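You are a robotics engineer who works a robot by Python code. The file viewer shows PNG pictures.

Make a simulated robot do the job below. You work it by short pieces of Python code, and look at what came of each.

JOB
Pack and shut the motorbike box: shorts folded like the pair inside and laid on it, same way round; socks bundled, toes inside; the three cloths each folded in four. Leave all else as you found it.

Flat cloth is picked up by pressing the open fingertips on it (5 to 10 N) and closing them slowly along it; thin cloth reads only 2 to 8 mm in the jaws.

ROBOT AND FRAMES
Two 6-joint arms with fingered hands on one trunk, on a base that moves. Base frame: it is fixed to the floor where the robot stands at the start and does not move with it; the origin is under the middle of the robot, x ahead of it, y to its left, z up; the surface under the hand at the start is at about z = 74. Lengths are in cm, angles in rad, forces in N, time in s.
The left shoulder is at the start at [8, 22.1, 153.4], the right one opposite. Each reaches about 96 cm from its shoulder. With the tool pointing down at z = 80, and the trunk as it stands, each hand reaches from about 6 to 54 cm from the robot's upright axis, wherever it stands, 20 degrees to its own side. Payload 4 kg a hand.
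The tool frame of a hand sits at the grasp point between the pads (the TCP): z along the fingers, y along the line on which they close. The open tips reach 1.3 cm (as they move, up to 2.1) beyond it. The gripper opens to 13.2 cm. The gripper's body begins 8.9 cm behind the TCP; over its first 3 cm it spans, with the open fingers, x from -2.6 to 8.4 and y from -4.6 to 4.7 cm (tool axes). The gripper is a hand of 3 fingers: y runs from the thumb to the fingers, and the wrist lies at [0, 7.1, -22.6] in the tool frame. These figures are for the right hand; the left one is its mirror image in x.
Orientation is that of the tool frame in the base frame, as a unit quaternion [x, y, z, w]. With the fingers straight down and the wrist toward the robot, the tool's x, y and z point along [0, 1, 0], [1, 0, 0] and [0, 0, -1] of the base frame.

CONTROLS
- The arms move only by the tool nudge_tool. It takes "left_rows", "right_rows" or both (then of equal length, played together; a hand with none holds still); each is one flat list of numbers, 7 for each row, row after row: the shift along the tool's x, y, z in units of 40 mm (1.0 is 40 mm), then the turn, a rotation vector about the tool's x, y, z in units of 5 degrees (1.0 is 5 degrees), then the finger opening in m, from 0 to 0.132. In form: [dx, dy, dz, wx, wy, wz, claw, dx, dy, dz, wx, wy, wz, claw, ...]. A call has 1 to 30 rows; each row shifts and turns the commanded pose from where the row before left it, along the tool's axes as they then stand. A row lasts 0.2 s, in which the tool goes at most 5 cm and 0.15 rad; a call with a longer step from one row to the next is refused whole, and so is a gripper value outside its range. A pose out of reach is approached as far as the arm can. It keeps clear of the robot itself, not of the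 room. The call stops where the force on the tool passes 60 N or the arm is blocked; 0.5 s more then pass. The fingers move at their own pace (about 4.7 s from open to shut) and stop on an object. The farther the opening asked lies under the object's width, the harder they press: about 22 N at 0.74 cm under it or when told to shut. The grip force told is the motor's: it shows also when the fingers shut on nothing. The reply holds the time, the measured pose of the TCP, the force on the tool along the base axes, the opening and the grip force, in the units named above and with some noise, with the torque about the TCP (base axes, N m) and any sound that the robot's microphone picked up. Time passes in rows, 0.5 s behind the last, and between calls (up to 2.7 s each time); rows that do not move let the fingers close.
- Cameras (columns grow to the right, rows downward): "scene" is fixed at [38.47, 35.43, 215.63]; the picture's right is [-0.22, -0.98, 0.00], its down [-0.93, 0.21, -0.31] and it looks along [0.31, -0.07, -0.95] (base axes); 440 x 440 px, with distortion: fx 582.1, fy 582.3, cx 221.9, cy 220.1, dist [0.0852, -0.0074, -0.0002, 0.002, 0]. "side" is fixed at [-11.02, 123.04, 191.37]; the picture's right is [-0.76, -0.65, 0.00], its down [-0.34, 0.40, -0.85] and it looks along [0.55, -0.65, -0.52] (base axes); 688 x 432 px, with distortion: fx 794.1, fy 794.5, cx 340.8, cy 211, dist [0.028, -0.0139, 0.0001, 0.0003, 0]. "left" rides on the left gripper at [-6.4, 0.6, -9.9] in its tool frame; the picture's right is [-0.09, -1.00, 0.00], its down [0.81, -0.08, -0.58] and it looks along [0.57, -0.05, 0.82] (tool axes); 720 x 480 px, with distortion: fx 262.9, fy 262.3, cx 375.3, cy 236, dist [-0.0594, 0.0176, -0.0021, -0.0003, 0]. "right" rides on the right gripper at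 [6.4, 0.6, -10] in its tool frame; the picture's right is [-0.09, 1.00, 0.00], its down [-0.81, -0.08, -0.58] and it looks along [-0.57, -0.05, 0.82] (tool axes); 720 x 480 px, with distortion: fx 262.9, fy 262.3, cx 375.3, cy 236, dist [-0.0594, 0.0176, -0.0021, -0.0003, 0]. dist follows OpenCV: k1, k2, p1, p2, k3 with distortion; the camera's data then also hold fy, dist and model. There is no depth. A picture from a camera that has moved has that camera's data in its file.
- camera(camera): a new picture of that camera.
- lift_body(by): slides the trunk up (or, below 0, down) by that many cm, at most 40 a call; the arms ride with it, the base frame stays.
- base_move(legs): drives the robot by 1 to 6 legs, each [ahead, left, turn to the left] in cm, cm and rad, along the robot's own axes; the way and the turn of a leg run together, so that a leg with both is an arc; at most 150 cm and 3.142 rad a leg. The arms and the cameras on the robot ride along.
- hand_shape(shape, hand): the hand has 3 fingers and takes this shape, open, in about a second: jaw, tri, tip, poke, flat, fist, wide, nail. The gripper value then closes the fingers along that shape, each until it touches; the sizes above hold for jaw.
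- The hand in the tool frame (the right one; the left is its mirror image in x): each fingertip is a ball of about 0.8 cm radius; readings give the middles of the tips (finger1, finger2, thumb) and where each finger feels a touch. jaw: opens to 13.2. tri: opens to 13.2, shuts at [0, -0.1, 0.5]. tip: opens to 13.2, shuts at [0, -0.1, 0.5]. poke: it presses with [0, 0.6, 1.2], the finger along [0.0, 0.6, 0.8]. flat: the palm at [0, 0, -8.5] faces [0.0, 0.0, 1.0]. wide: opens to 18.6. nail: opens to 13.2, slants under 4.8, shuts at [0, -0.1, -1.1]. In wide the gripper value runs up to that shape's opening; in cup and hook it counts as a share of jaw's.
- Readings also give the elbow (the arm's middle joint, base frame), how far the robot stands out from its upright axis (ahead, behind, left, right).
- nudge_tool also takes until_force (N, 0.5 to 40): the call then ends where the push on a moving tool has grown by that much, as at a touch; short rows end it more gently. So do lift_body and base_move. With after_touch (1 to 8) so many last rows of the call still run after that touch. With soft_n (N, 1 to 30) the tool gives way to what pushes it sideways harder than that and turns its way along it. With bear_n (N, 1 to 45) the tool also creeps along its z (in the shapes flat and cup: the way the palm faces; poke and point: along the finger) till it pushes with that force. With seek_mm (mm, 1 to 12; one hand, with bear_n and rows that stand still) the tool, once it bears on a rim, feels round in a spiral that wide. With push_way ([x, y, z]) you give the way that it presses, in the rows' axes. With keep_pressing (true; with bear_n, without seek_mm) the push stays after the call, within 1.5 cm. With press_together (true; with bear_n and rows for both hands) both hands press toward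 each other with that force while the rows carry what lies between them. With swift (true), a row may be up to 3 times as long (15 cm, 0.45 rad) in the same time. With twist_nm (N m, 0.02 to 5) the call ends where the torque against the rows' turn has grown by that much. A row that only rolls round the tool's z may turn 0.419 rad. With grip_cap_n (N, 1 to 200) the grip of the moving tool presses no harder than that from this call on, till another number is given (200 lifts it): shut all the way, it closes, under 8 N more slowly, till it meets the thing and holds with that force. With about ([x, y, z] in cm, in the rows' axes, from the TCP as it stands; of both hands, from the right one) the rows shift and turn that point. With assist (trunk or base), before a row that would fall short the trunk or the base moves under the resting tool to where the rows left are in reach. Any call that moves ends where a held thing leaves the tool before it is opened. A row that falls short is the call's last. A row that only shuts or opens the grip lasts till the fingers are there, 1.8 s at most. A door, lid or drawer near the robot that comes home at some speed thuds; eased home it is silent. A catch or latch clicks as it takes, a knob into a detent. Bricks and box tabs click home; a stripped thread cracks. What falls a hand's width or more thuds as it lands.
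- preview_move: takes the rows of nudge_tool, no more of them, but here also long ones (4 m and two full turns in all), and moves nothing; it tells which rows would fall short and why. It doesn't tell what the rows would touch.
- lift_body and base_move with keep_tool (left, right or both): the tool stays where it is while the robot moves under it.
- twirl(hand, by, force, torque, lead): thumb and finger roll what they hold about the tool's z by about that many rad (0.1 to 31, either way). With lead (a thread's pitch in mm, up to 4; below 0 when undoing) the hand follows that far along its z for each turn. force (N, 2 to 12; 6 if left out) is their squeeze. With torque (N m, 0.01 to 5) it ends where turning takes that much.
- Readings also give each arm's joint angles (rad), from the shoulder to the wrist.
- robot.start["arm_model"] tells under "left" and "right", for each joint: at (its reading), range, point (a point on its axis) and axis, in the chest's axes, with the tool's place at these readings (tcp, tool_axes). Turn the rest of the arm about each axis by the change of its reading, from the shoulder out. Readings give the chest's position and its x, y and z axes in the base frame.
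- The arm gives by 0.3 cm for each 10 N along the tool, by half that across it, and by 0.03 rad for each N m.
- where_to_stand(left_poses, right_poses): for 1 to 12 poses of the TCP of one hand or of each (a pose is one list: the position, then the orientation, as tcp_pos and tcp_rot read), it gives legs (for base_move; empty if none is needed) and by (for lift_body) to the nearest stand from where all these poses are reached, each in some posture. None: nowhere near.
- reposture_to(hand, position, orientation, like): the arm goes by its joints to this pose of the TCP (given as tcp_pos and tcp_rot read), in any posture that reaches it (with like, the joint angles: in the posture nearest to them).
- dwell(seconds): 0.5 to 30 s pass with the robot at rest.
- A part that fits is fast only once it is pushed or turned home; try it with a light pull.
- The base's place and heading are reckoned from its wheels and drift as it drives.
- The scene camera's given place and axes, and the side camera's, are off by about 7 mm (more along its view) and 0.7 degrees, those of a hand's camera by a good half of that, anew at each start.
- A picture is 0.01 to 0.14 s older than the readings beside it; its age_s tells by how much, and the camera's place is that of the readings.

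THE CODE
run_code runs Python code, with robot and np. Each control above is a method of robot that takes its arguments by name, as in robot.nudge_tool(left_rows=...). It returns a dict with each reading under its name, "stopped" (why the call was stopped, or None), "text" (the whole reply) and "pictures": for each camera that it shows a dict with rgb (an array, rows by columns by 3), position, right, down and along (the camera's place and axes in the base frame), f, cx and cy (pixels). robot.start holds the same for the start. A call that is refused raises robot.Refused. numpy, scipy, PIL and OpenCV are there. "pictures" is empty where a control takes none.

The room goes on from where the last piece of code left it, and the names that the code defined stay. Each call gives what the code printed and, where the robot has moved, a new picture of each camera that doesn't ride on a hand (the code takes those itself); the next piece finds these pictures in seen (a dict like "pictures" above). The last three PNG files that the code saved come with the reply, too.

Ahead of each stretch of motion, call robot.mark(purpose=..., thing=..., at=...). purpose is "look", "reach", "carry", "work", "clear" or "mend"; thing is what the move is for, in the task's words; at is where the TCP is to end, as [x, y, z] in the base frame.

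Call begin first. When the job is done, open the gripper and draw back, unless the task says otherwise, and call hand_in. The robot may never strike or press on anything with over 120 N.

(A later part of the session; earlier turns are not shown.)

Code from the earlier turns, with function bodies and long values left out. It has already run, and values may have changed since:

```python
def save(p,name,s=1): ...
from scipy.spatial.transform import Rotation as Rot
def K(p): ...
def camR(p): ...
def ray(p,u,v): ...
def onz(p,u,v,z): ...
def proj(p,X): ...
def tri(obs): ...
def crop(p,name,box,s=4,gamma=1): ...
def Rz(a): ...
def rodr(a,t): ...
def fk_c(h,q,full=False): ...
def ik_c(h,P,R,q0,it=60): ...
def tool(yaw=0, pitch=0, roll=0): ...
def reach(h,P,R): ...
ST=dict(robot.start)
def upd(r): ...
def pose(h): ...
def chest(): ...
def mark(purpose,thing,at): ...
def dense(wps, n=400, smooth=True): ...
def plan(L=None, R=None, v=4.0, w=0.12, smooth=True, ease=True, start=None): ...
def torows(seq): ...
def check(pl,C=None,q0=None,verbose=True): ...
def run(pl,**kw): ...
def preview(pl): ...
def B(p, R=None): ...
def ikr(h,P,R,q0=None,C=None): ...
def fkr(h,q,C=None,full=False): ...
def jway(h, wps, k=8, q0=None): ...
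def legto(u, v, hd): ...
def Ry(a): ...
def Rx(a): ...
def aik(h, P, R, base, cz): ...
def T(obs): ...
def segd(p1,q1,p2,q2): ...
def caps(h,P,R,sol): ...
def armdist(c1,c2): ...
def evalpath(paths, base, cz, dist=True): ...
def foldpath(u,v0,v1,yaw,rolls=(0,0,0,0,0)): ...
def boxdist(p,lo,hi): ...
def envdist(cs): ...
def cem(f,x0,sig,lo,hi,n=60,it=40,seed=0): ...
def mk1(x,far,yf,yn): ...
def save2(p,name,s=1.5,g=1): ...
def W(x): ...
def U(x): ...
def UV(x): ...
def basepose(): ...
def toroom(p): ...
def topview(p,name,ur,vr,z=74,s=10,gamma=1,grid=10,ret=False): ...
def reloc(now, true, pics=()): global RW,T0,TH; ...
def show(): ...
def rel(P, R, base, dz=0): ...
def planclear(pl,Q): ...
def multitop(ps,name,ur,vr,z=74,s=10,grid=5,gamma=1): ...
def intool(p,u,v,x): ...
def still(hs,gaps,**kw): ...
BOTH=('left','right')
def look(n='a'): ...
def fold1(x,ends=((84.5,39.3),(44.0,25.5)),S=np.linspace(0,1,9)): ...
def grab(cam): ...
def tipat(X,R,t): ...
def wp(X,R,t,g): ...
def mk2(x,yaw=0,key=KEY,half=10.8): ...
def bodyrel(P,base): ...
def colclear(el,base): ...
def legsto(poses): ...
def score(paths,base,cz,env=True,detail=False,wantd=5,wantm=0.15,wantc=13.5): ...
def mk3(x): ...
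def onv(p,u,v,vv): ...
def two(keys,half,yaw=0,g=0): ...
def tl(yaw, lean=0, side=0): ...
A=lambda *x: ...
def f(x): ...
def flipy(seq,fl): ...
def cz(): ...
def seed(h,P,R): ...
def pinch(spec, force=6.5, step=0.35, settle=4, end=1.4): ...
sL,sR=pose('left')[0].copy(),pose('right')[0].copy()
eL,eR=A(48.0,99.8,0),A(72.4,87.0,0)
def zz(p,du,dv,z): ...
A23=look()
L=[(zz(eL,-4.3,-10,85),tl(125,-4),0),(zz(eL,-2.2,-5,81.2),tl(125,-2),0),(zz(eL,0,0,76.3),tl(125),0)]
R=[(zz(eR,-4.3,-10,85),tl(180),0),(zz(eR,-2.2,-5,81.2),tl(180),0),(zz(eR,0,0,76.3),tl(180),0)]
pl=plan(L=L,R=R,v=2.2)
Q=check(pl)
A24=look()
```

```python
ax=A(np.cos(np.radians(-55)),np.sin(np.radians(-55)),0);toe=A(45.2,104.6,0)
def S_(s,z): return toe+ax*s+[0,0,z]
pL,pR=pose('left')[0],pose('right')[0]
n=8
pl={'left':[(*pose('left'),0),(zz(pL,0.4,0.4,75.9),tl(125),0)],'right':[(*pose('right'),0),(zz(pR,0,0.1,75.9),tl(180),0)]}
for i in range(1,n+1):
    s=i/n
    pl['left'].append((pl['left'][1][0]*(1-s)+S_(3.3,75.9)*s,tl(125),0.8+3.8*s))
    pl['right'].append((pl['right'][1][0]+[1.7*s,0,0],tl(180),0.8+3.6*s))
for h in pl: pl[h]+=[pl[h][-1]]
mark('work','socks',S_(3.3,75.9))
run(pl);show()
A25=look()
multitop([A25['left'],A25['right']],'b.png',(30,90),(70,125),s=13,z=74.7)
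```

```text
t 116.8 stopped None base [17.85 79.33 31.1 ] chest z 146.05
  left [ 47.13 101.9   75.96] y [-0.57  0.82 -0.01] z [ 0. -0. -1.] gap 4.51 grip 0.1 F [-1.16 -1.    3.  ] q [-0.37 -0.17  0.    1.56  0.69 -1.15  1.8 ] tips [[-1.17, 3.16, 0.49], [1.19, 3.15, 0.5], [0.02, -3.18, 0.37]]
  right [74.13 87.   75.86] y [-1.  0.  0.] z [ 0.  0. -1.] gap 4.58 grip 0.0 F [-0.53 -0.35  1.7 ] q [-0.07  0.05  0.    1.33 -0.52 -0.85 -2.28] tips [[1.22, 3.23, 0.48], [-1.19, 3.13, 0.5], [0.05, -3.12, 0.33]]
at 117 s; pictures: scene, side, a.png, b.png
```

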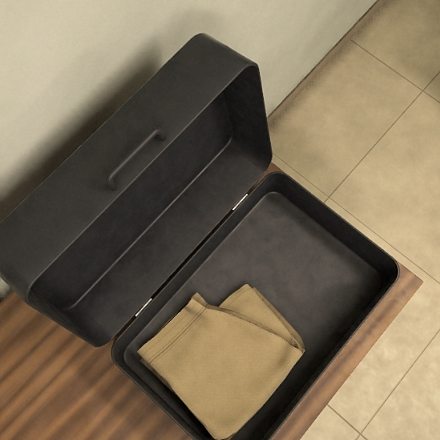

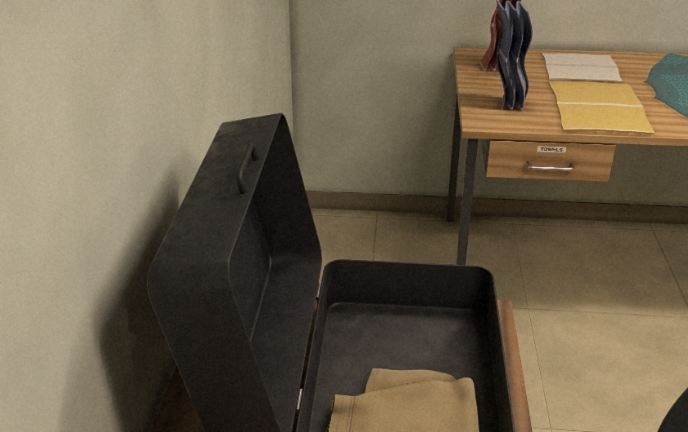

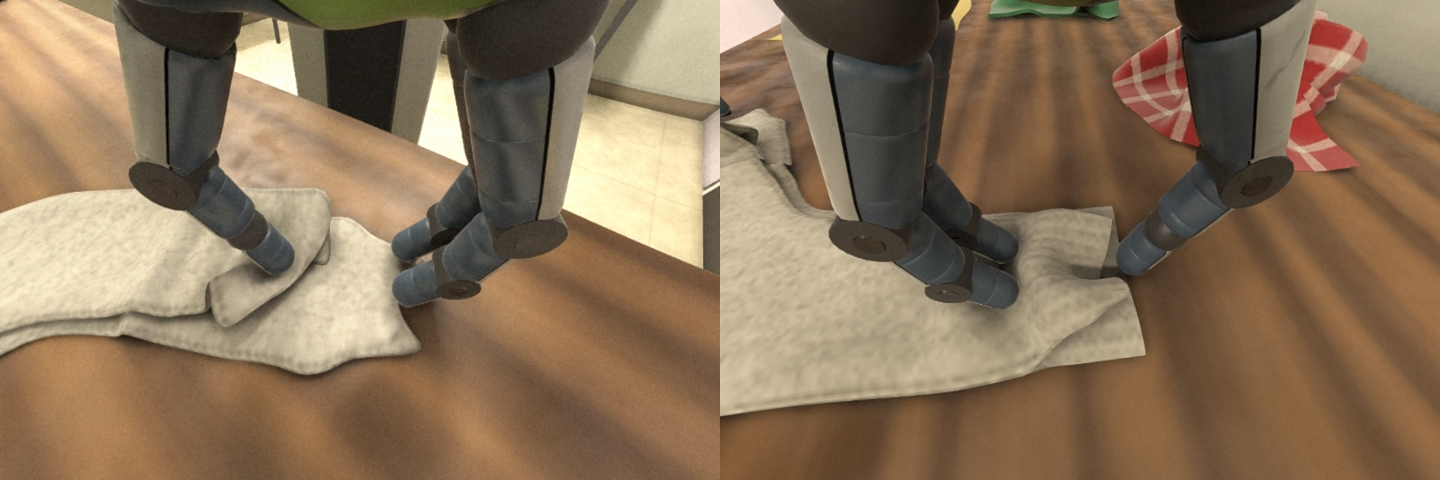

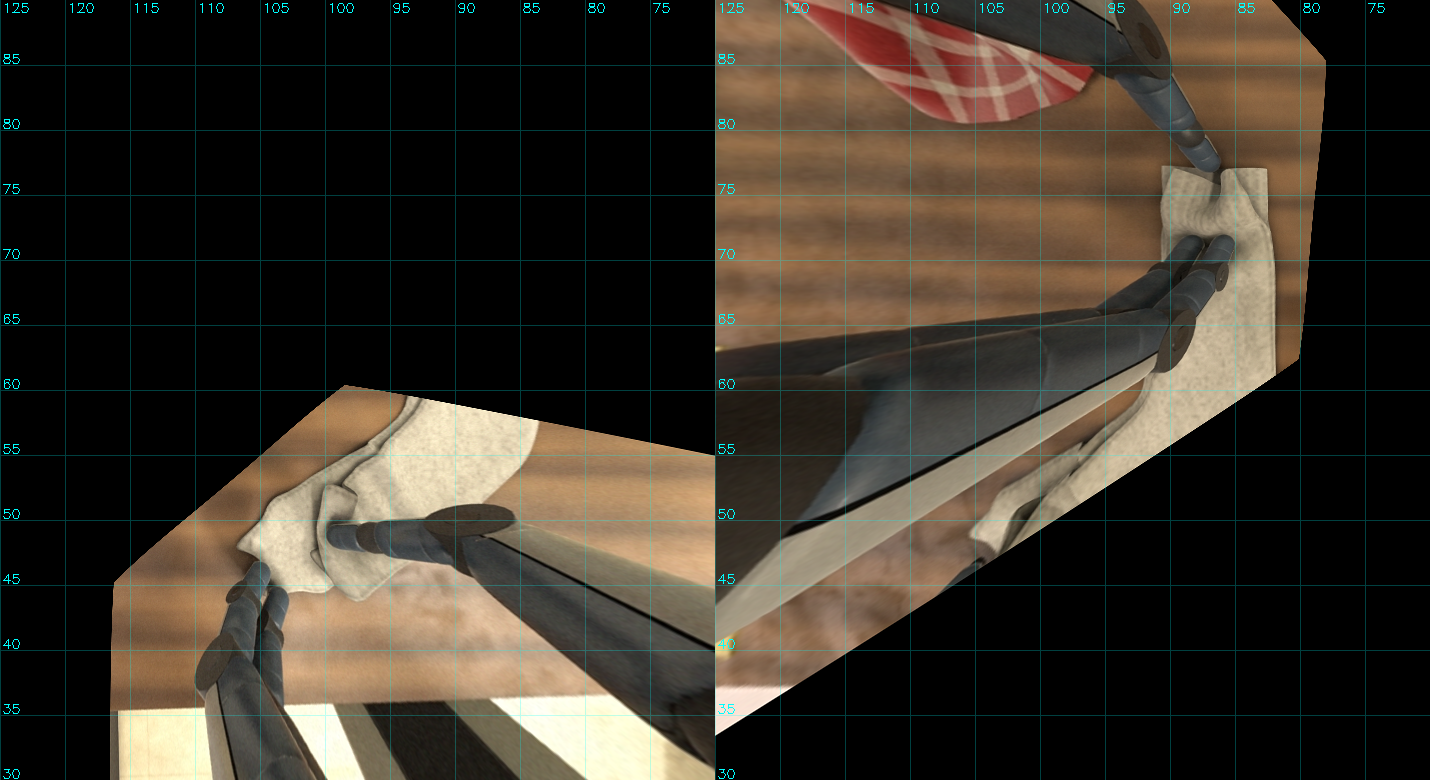

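```python
toe=A(45.3,104.7,0)
pl=plan(L=[(S_(3.7,77.2),tl(125),6.4),(S_(4.2,77.2),tl(125),6.4),(S_(4.2,76.0),tl(125),6.4)],v=0.7,smooth=False,ease=False)
run(pl);show()
pinch({'left':(6.4,-2.2)},force=6.5);show()
A26=look()
```

```text
t 118.8 stopped None base [17.85 79.33 31.1 ] chest z 146.05
  left [ 47.72 101.29  75.97] y [-0.57  0.82  0.01] z [ 0.    0.01 -1.  ] gap 6.36 grip 0.0 F [-1.82 -0.23  2.5 ] q [-0.41 -0.16  0.    1.55  0.68 -1.13  1.82] tips [[-1.22, 3.88, 0.5], [1.29, 3.87, 0.53], [-0.01, -4.08, 0.38]]
  right [74.17 87.01 75.86] y [-1.  0.  0.] z [ 0.  0. -1.] gap 4.42 grip 0.0 F [-0.04 -0.22  1.4 ] q [-0.07  0.05  0.    1.33 -0.52 -0.85 -2.28] tips [[1.27, 3.02, 0.53], [-1.2, 3.03, 0.5], [0.05, -3.12, 0.33]]
t 124.5 stopped None base [17.85 79.33 31.1 ] chest z 146.06
  left [49.09 99.45 75.62] y [-0.57  0.82  0.  ] z [ 0.01  0.01 -1.  ] gap 0.24 grip 22.4 F [-1.68 -0.21  8.3 ] q [-0.47 -0.12  0.    1.51  0.67 -1.08  1.87] tips [[-1.28, 1.07, 0.56], [1.17, 0.81, 0.52], [-0.06, -0.9, 0.23]]
  right [74.14 86.99 75.89] y [-1.  0.  0.] z [ 0.  0. -1.] gap 4.37 grip 0.2 F [0.17 0.38 0.9 ] q [-0.07  0.05  0.    1.33 -0.52 -0.85 -2.28] tips [[1.27, 3.02, 0.53], [-1.2, 3.03, 0.5], [0.05, -3.12, 0.33]]
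at 124 s; pictures: scene, side, a.png
```

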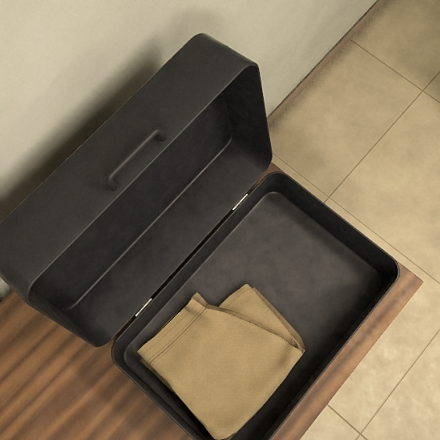

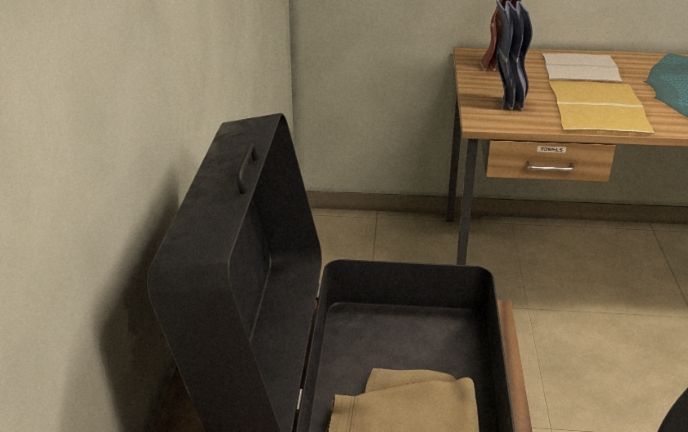

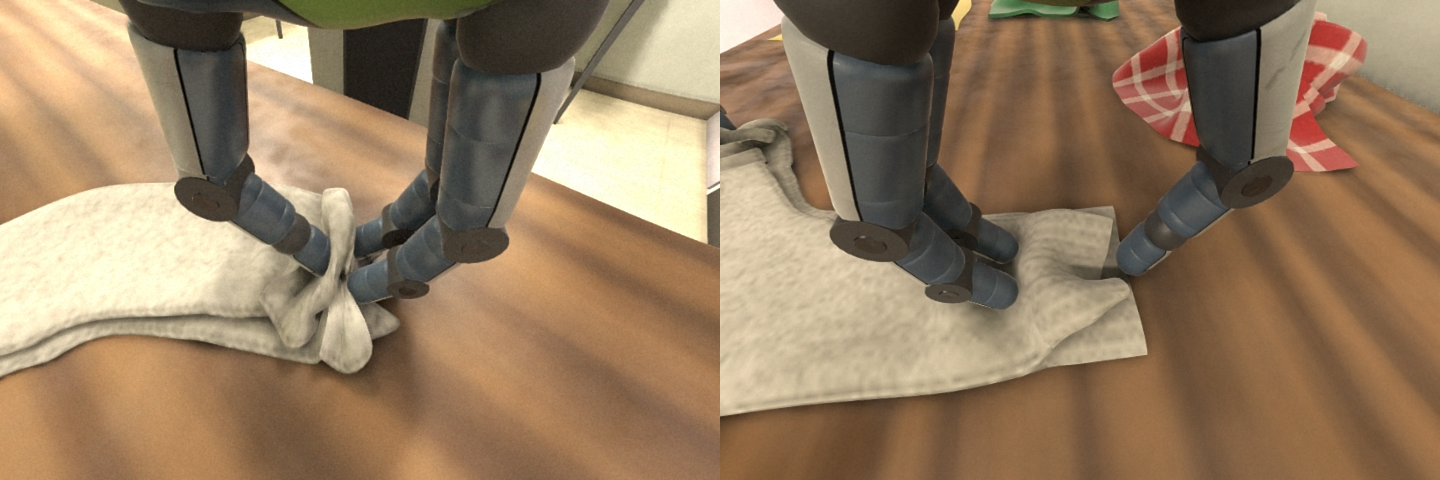

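```python
mark('work','socks',S_(15.3,77.8))
pl=plan(L=[(S_(8.3,79.5),tl(125,5),0),(S_(11.8,81),tl(125,14),0),(S_(15.3,77.8),tl(125,22),0)],v=1.5,w=0.08);Q=check(pl);planclear(pl,Q)
run(pl);show()
A27=look()
multitop([A27['left'],A27['right']],'b.png',(30,90),(70,125),s=13,z=75)
```

```text
left 10 rows; bad [] 
   qmin [-0.82 -0.13  0.    1.26  0.21 -1.26  1.87] qmax [-0.46  0.18  0.    1.61  0.67 -1.09  2.4 ] maxstep 0.09
left box/lid clearance 68.4 lowest 75.6 max u 54.9
arm-arm -2.0
t 127.6 stopped None base [17.85 79.33 31.1 ] chest z 146.05
  left [53.97 92.26 77.46] y [-0.53  0.76  0.38] z [-0.22  0.3  -0.93] gap 0.24 grip 22.0 F [-0.41 -0.69  1.1 ] q [-0.82  0.18  0.    1.24  0.21 -1.19  2.4 ] tips [[-1.14, 1.11, 0.7], [1.17, 0.81, 0.52], [-0.06, -0.9, 0.23]]
  right [74.13 86.99 75.9 ] y [-1.  0.  0.] z [ 0.  0. -1.] gap 4.37 grip 0.1 F [-0.08  0.06  0.9 ] q [-0.08  0.04  0.    1.33 -0.52 -0.85 -2.28] tips [[1.27, 3.02, 0.53], [-1.2, 3.03, 0.5], [0.05, -3.12, 0.33]]
at 128 s; pictures: scene, side, a.png, b.png
```

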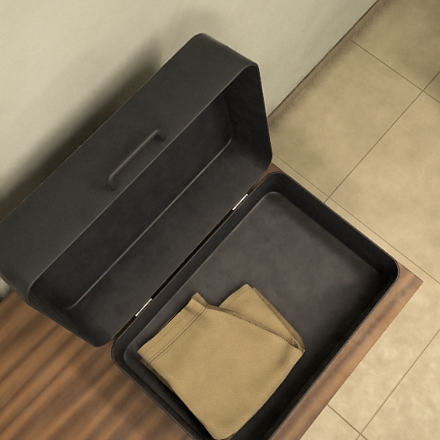

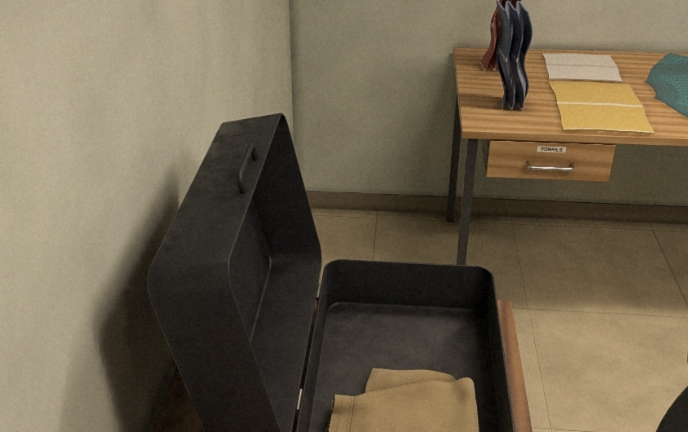

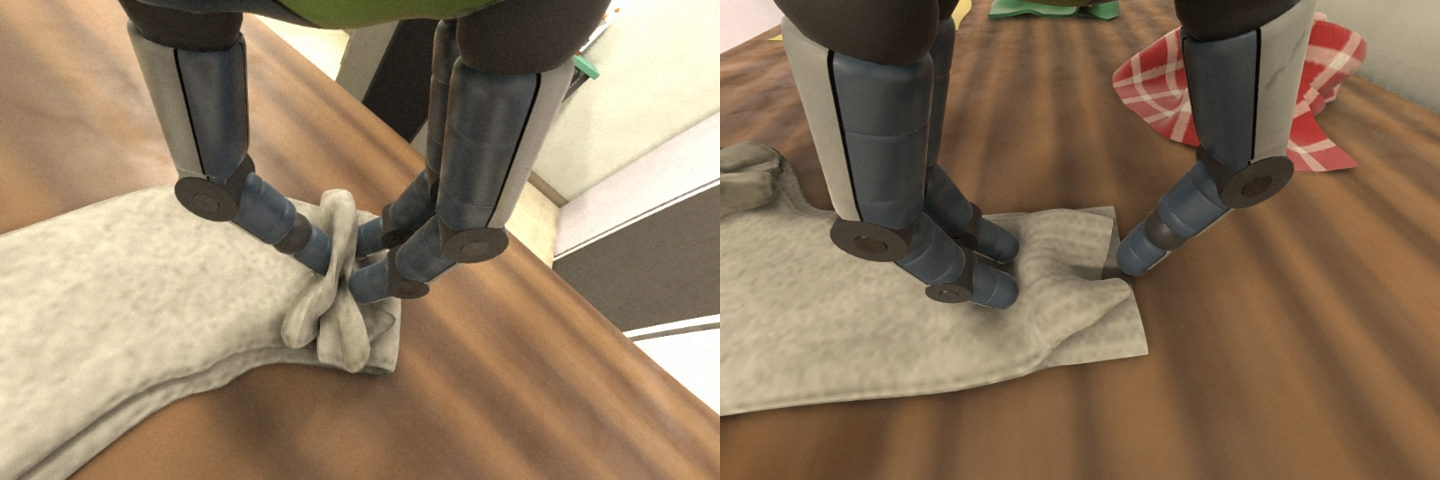

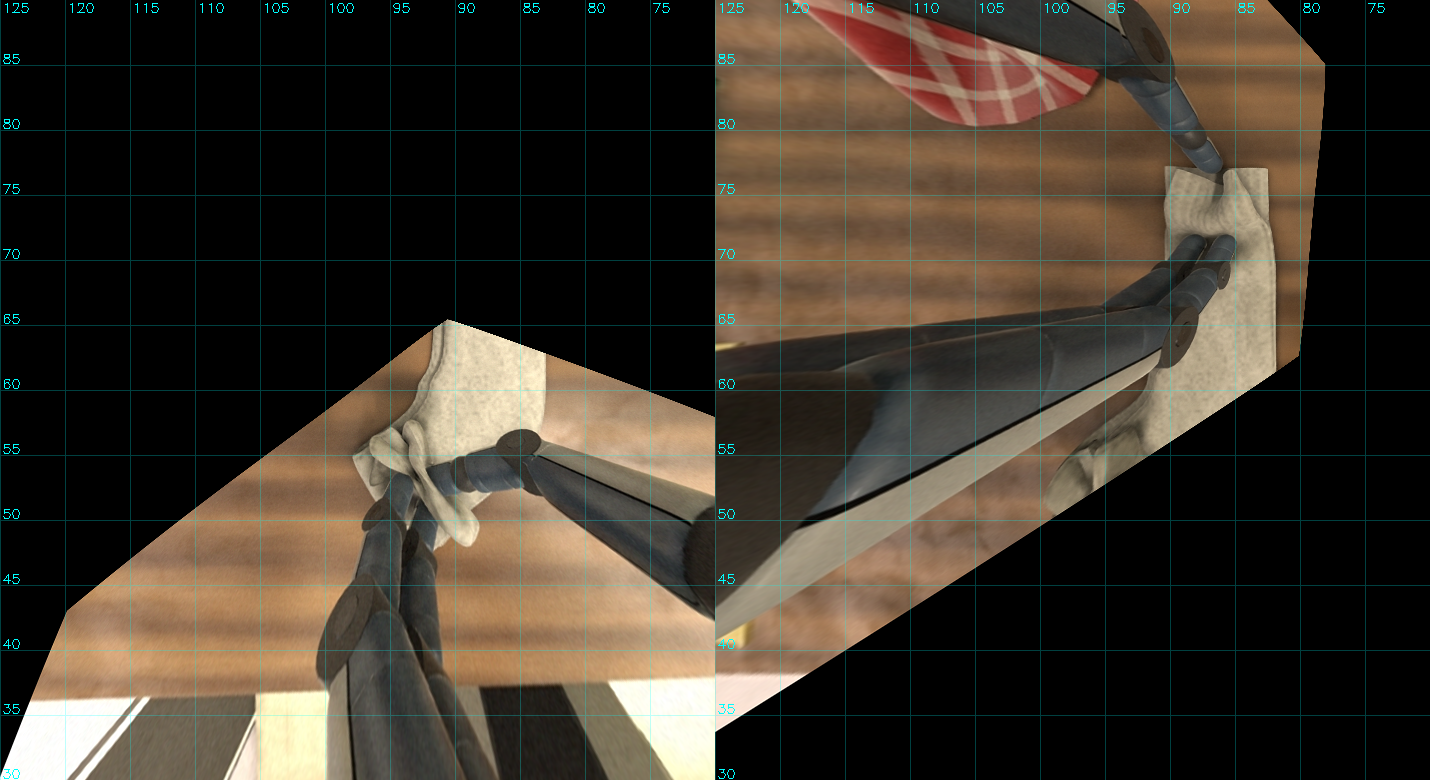

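```python
def planclear(pl,Q,env=True):
    C={};info={}
    for h in pl:
        C[h]=[];cc=99
        for (p,r,g),q in zip(pl[h],Q[h]):
            _,_,pts=fkr(h,q,full=True);C[h].append(caps(h,p,r,(q,0,pts[3],pts[5],pts[1])));cc=min(cc,colclear(pts[3],basepose()))
        info[h]=(round(min(envdist(c) for c in C[h]),1),round(cc,1),round(min(x[0][2] for x in pl[h]),1))
    for h in BOTH:
        if h not in C:
            q=ST[h+'_joint angles'];_,_,pts=fkr(h,q,full=True);C[h]=[caps(h,*pose(h),(q,0,pts[3],pts[5],pts[1]))]*len(next(iter(C.values())))
    ad=[round(float(armdist(a,b)),1) for a,b in zip(C['left'],C['right'])]
    print('(box, column, lowest)',{h:tuple(float(y) for y in x) for h,x in info.items()},'arm-arm start',ad[0],'min after',min(ad[1:]))
    return ad
def go(L=None,R=None,v=3.5,w=0.13,dry=False,mind=1.0,smooth=True,ease=True,pl=None,**kw):
    if pl is None: pl=plan(L=L,R=R,v=v,w=w,smooth=smooth,ease=ease)
    Q=check(pl,verbose=False);cp,cR=chest();bad=[]
    for h in pl:
        for i,((p,r,g),q) in enumerate(zip(pl[h],Q[h])):
            pp,rr=fkr(h,q);e=np.linalg.norm(pp-p);a=Rot.from_matrix(r@rr.T).magnitude()
            if i and(e>.4 or a>.025): bad.append((h,i,round(float(e),1),round(float(a),2)))
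    print(len(next(iter(pl.values())))-1,'rows',{h:(Q[h][-1],round(float(np.abs(np.diff(Q[h],axis=0)).max()),2)) for h in Q})
    ad=planclear(pl,Q)
    if bad: print('NOT RUN, short:',bad[:6]);return False
    if min(ad[1:])<min(mind,ad[0]-0.2): print('NOT RUN, arms near',ad);return False
    if dry: return True
    r=run(pl,**kw);return not r['stopped']
tf=[0,2.6,0.5]
L=[(S_(15.8,77.5),tl(125,12),0),(S_(16.2,77.4),tl(125,0),0),(S_(16.2,77.4),tl(125,-3),3.6)]
R=[(A(75.5,86,79.5),tl(180),4.4),(A(74,78,84),tl(170),5.5),(A(70,70,85),tl(155),6.5)]
mark('work','socks',S_(20,77.8))
pl=plan(L=L,R=R,v=3,w=0.1)
pl['left']=[(p,r,0) for p,r,g in pl['left']]
if go(pl=pl):
    still(['left'],[3.6]);show();A28=look()
```

```text
9 rows {'left': (array([-0.66, -0.  ,  0.  ,  1.43,  0.66, -0.98,  2.05]), 0.09), 'right': (array([ 0.25, -0.25,  0.  ,  1.9 , -0.49, -1.14, -2.33]), 0.1)}
(box, column, lowest) {'left': (68.6, 22.2, 77.4), 'right': (47.0, 14.7, 75.9)} arm-arm start -2.1 min after -0.7
t 131.7 stopped None base [17.85 79.33 31.1 ] chest z 146.05
  left [54.57 91.29 77.38] y [-0.57  0.82 -0.05] z [ 0.03 -0.04 -1.  ] gap 3.77 grip 0.0 F [-1.56 -0.05  1.2 ] q [-0.67  0.    0.    1.42  0.65 -0.97  2.05] tips [[-1.24, 2.58, 0.54], [1.18, 2.59, 0.48], [-0.01, -2.82, 0.36]]
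  right [69.95 70.05 84.92] y [-0.91  0.42 -0.  ] z [ 0.01  0.   -1.  ] gap 6.46 grip 0.0 F [-0.01 -0.5  -0.3 ] q [ 0.25 -0.25  0.    1.89 -0.49 -1.12 -2.33] tips [[1.2, 4.04, 0.49], [-1.24, 3.96, 0.57], [-0.03, -4.11, 0.37]]
at 132 s; pictures: scene, side, a.png
```

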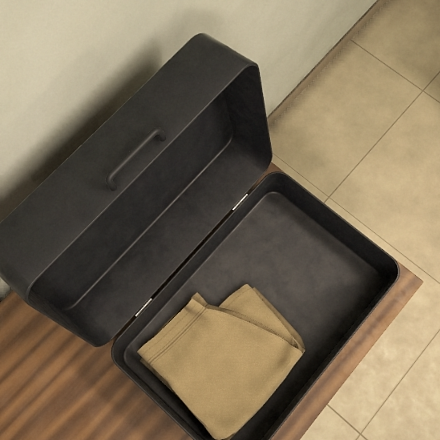

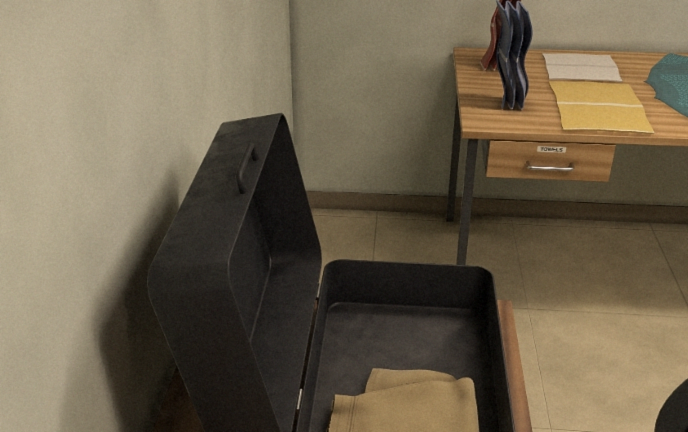

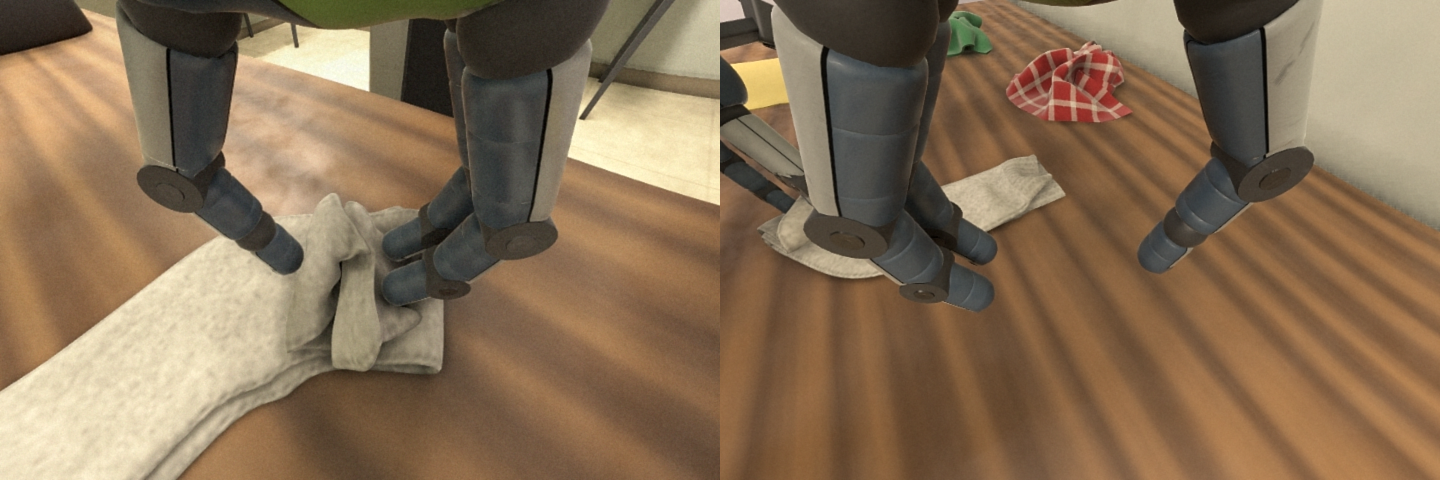

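```python
L=[wp(S_(13.6,76.6),tl(125,-12),tf,3.6),wp(S_(17,76.6),tl(125,-16),tf,3.6),wp(S_(21,76.7),tl(125,-18),tf,3.6),wp(S_(21,81.5),tl(125,-14),tf,3.6)]
if go(L=L,v=1.6,w=0.1):
    show();A29=look();multitop([A29['left'],A29['right']],'b.png',(35,85),(70,115),s=15,z=75.5)
```

```text
11 rows {'left': (array([-0.72,  0.04,  0.  ,  1.47,  0.8 , -0.92,  2.06]), 0.13)}
(box, column, lowest) {'left': (66.9, 21.4, 77.4)} arm-arm start 17.0 min after 10.6
t 134.6 stopped None base [17.85 79.33 31.1 ] chest z 146.05
  left [58.69 85.56 82.66] y [-0.55  0.79 -0.25] z [ 0.14 -0.2  -0.97] gap 3.67 grip 0.0 F [-2.31  0.78  1.5 ] q [-0.72  0.04  0.    1.47  0.81 -0.91  2.05] tips [[-1.24, 2.58, 0.54], [1.18, 2.59, 0.48], [-0.02, -2.72, 0.36]]
  right [69.95 70.05 84.91] y [-0.91  0.42 -0.  ] z [ 0.01  0.   -1.  ] gap 6.46 grip 0.2 F [-0.46  0.23 -0.2 ] q [ 0.25 -0.25  0.    1.89 -0.49 -1.12 -2.33] tips [[1.2, 4.04, 0.49], [-1.24, 3.96, 0.57], [-0.03, -4.11, 0.37]]
at 135 s; pictures: scene, side, a.png, b.png
```

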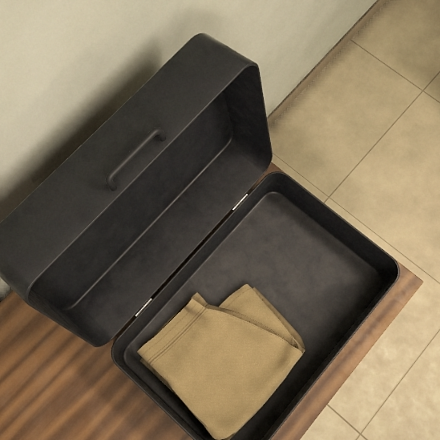

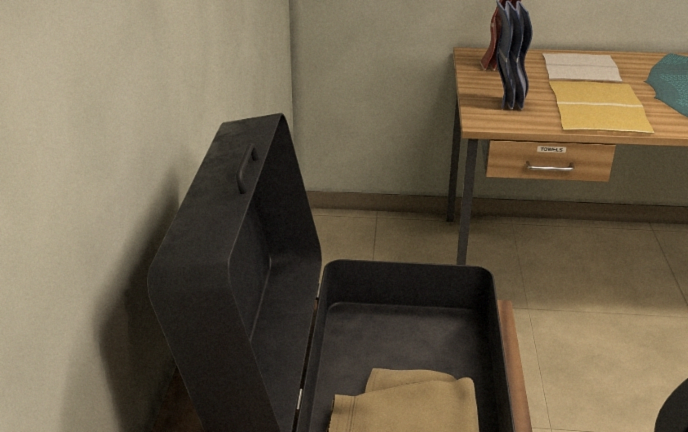

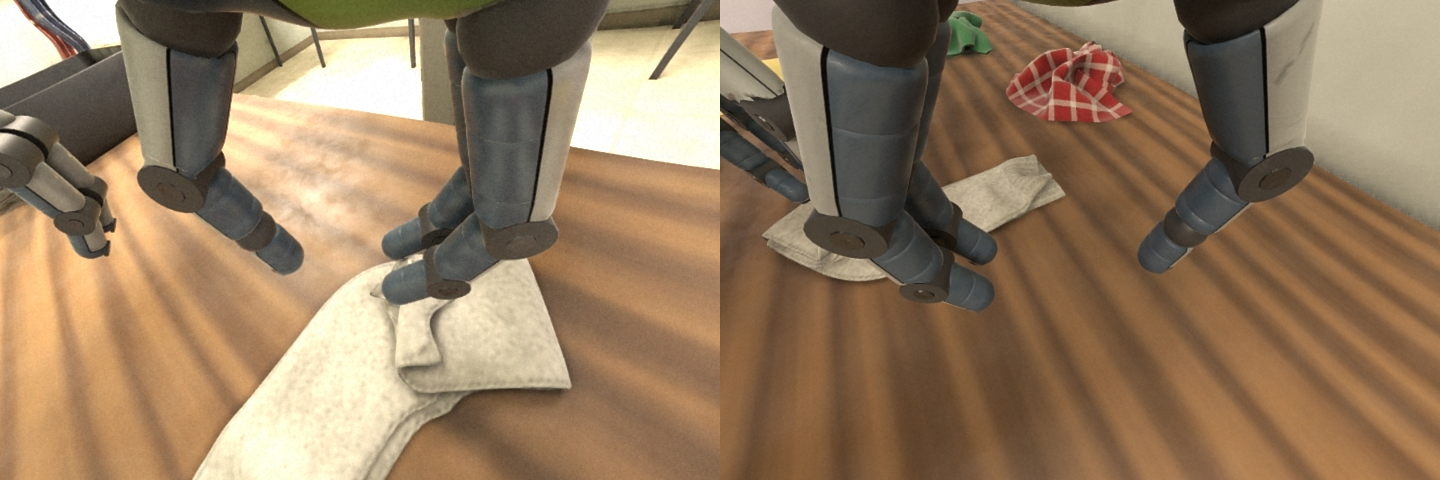

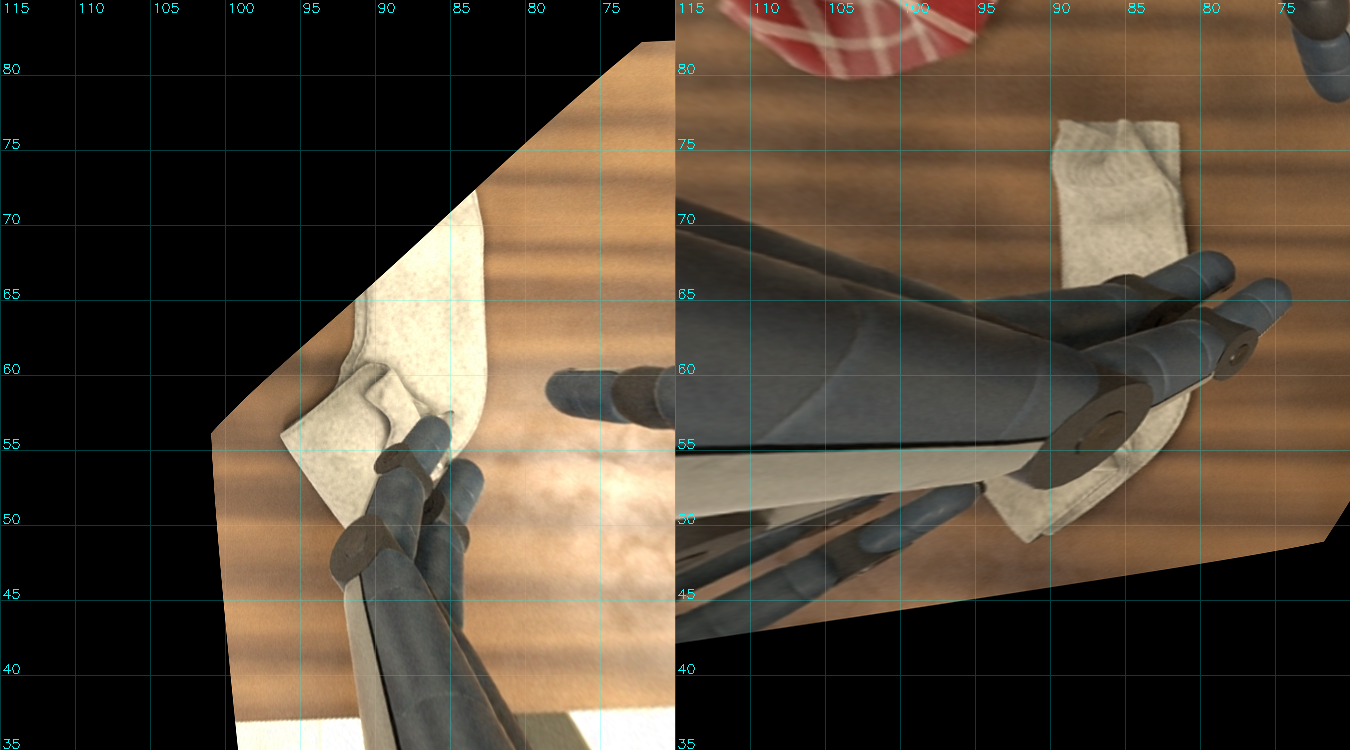

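```python
mark('reach','socks',[53.7,92,75.8])
L=[(A(57,99,87),tl(132,-8),3.6),(A(58,112,88),tl(142),3.6),(A(58,118,88),tl(148),3.6)]
R=[(A(66,74,85),tl(148),3.6),(A(58,85,84),tl(132,-4),3.6),(A(53.7,92,79.5),tl(124,-8),3.6)]
if go(L=L,R=R,v=3.5):
    show();A30=look();multitop([A30['left'],A30['right']],'b.png',(35,85),(70,115),s=15,z=75.3)
```

```text
12 rows {'left': (array([-0.08,  0.14,  0.  ,  1.58,  0.6 , -1.35,  2.1 ]), 0.08), 'right': (array([-0.7 ,  0.01,  0.  ,  1.45, -0.69, -1.95, -1.03]), 0.16)}
(box, column, lowest) {'left': (67.0, 21.9, 82.7), 'right': (44.5, 13.9, 79.5)} arm-arm start 10.7 min after 7.7
t 138.1 stopped None base [17.85 79.33 31.1 ] chest z 146.05
  left [ 58.13 118.07  88.04] y [-0.85  0.53  0.  ] z [-0.01 -0.   -1.  ] gap 3.67 grip 0.0 F [-0.92 -0.04  0.9 ] q [-0.09  0.15  0.    1.57  0.59 -1.35  2.11] tips [[-1.24, 2.58, 0.54], [1.18, 2.59, 0.48], [-0.02, -2.72, 0.36]]
  right [53.85 92.15 79.53] y [-0.55  0.82 -0.14] z [ 0.08 -0.11 -0.99] gap 3.6 grip 0.1 F [-0.06 -0.08  0.1 ] q [-0.69  0.01  0.    1.45 -0.69 -1.94 -1.02] tips [[1.17, 2.54, 0.51], [-1.21, 2.61, 0.57], [-0.02, -2.67, 0.4]]
at 138 s; pictures: scene, side, a.png, b.png
```

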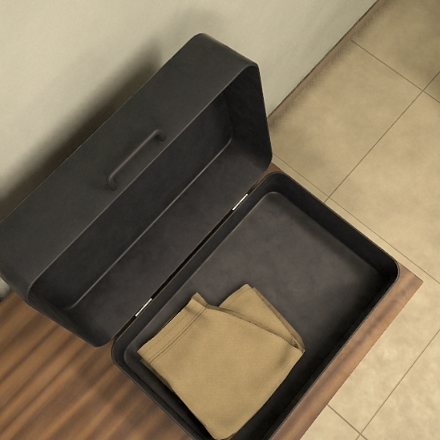

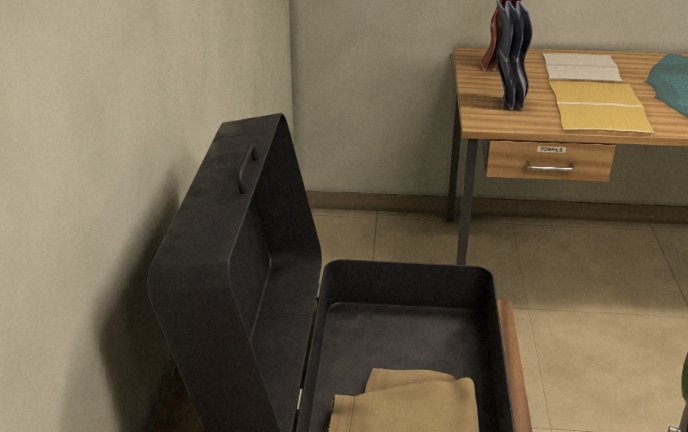

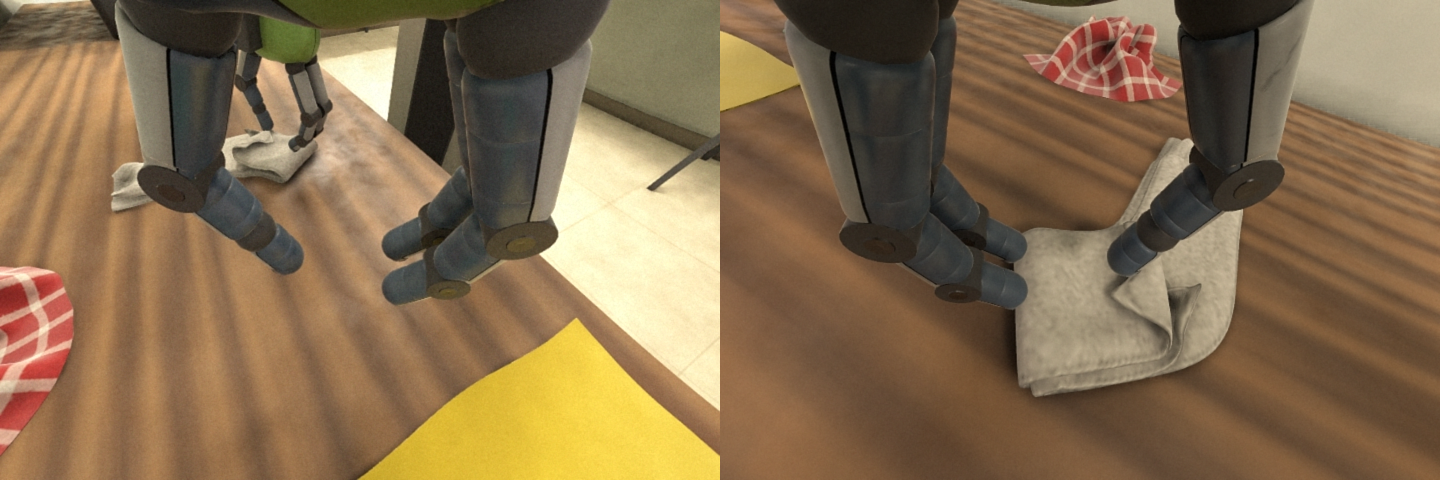

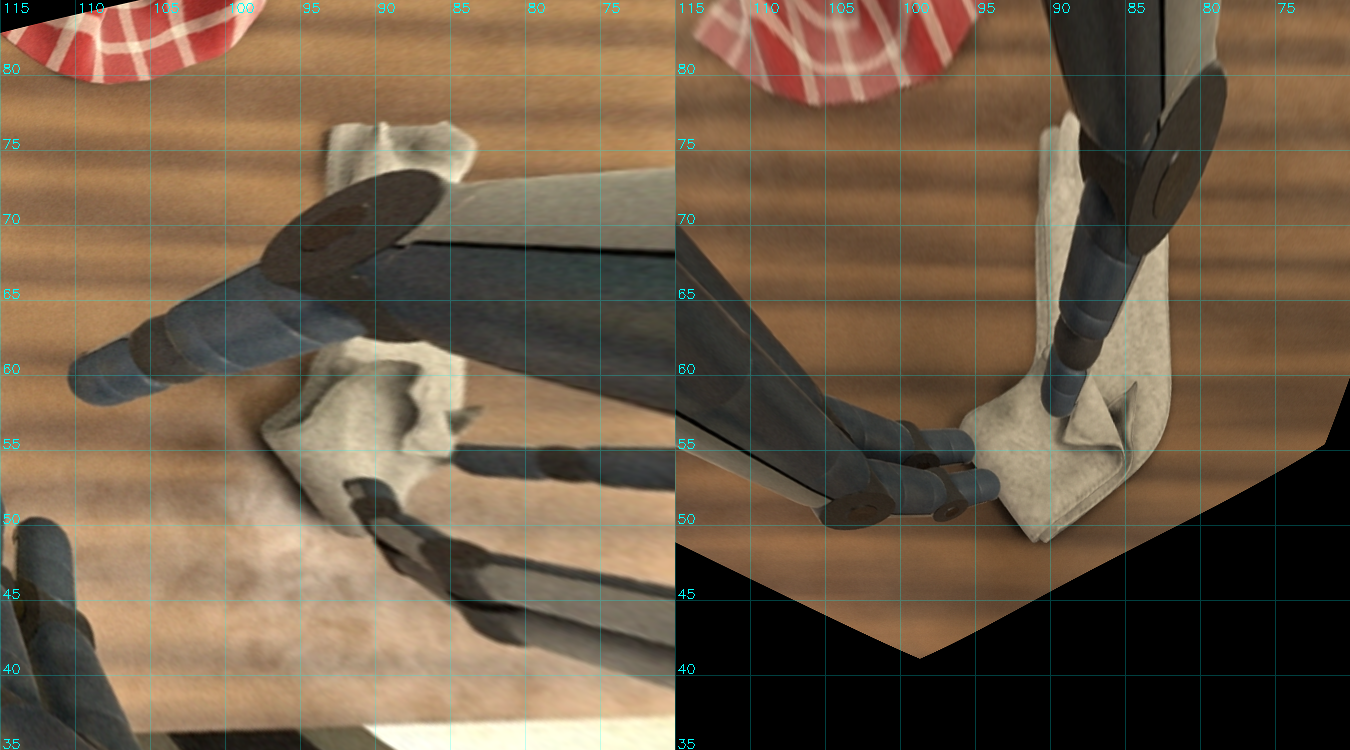

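```python
if go(R=[(A(53.7,92.1,76.2),tl(122,-7),3.6)],v=2):
    mark('work','socks',[54.2,91.3,75.7])
    pinch({'right':(3.6,-0.9)},force=6);show();A31=look()
```

```text
2 rows {'right': (array([-0.69,  0.03,  0.  ,  1.33, -0.65, -1.88, -0.94]), 0.06)}
(box, column, lowest) {'right': (51.4, 22.1, 76.2)} arm-arm start 7.6 min after 8.5
t 141.9 stopped None base [17.85 79.33 31.1 ] chest z 146.05
  left [ 58.12 118.07  88.04] y [-0.85  0.53  0.  ] z [-0.01 -0.   -1.  ] gap 3.67 grip 0.0 F [-0.84 -0.1   0.9 ] q [-0.09  0.15  0.    1.57  0.59 -1.35  2.11] tips [[-1.24, 2.58, 0.54], [1.18, 2.59, 0.48], [-0.02, -2.72, 0.36]]
  right [54.21 91.3  75.69] y [-0.52  0.84 -0.13] z [ 0.07 -0.11 -0.99] gap 1.54 grip 21.7 F [-0.35  0.53  6.5 ] q [-0.67  0.03  0.    1.31 -0.66 -1.85 -0.94] tips [[1.17, 1.17, 0.33], [-1.2, 1.22, 0.38], [-0.04, -0.77, 0.0]]
at 142 s; pictures: scene, side, a.png
```

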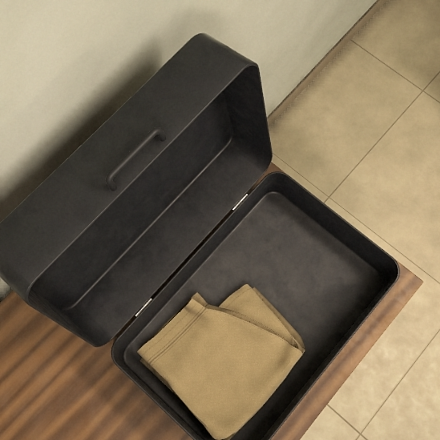

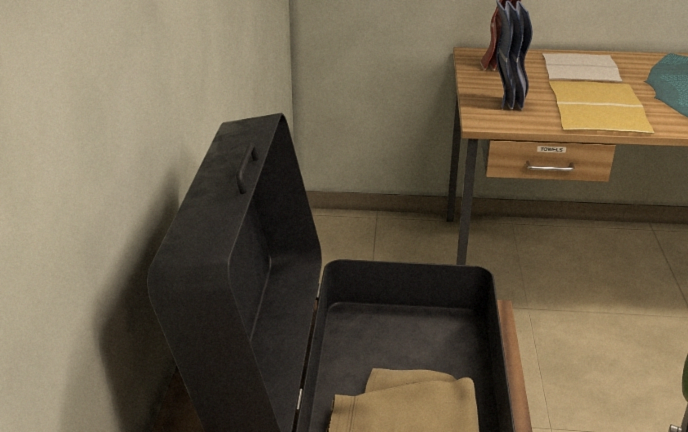

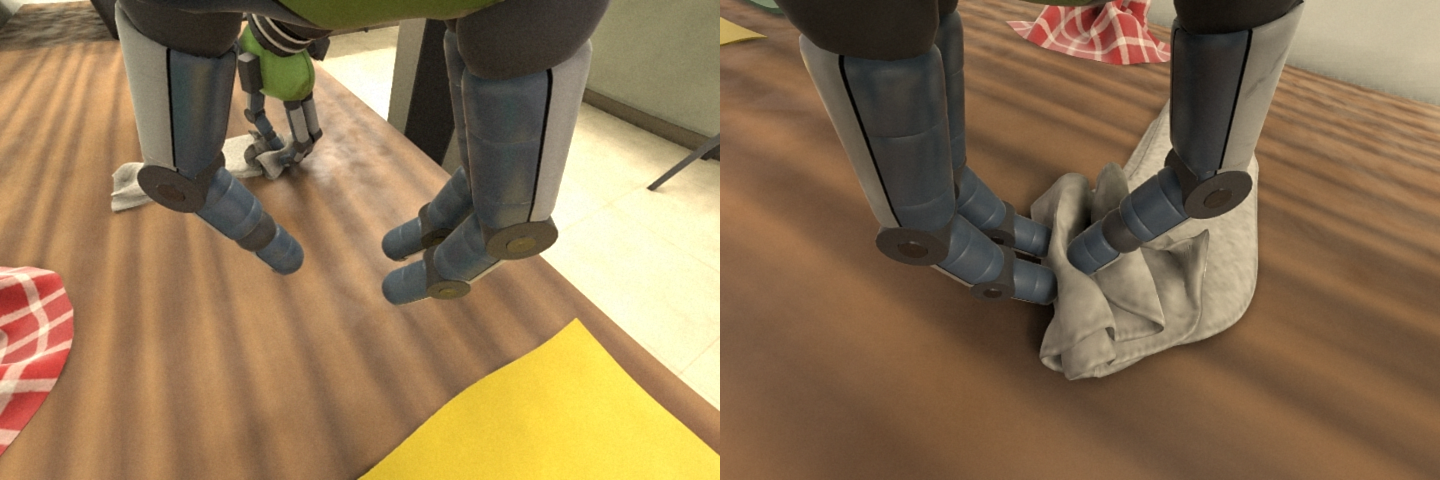

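```python
mark('work','socks',[64.5,86.7,78.4])
R=[(A(55.3,89.6,79.6),tl(132,0),0),(A(58.3,87.3,82),tl(152,10),0),(A(62,86.7,81.2),tl(172,22),0),(A(64.6,86.7,78.6),tl(180,30),0)]
if go(R=R,v=1.6,w=0.12):
    show();A32=look();multitop([A32['left'],A32['right']],'b.png',(45,85),(70,105),s=20,z=75.5)
```

```text
13 rows {'right': (array([-0.03,  0.08,  0.  ,  1.39, -0.1 , -1.33, -2.55]), 0.17)}
(box, column, lowest) {'right': (45.7, 17.9, 75.7)} arm-arm start 9.9 min after 10.5
t 145.1 stopped None base [17.85 79.33 31.1 ] chest z 146.05
  left [ 58.12 118.02  88.05] y [-0.85  0.53  0.  ] z [-0.01 -0.   -1.  ] gap 3.67 grip 0.0 F [-0.54 -0.21  0.8 ] q [-0.09  0.14  0.    1.57  0.59 -1.35  2.11] tips [[-1.24, 2.58, 0.54], [1.18, 2.59, 0.48], [-0.02, -2.72, 0.36]]
  right [64.64 86.48 78.39] y [-0.87 -0.    0.5 ] z [-0.5   0.01 -0.87] gap 1.39 grip 21.9 F [-1.34 -3.02 -0.6 ] q [-0.02  0.07  0.    1.39 -0.09 -1.31 -2.56] tips [[1.18, 1.09, 0.47], [-1.19, 1.02, 0.23], [0.0, -0.75, -0.01]]
at 145 s; pictures: scene, side, a.png, b.png
```

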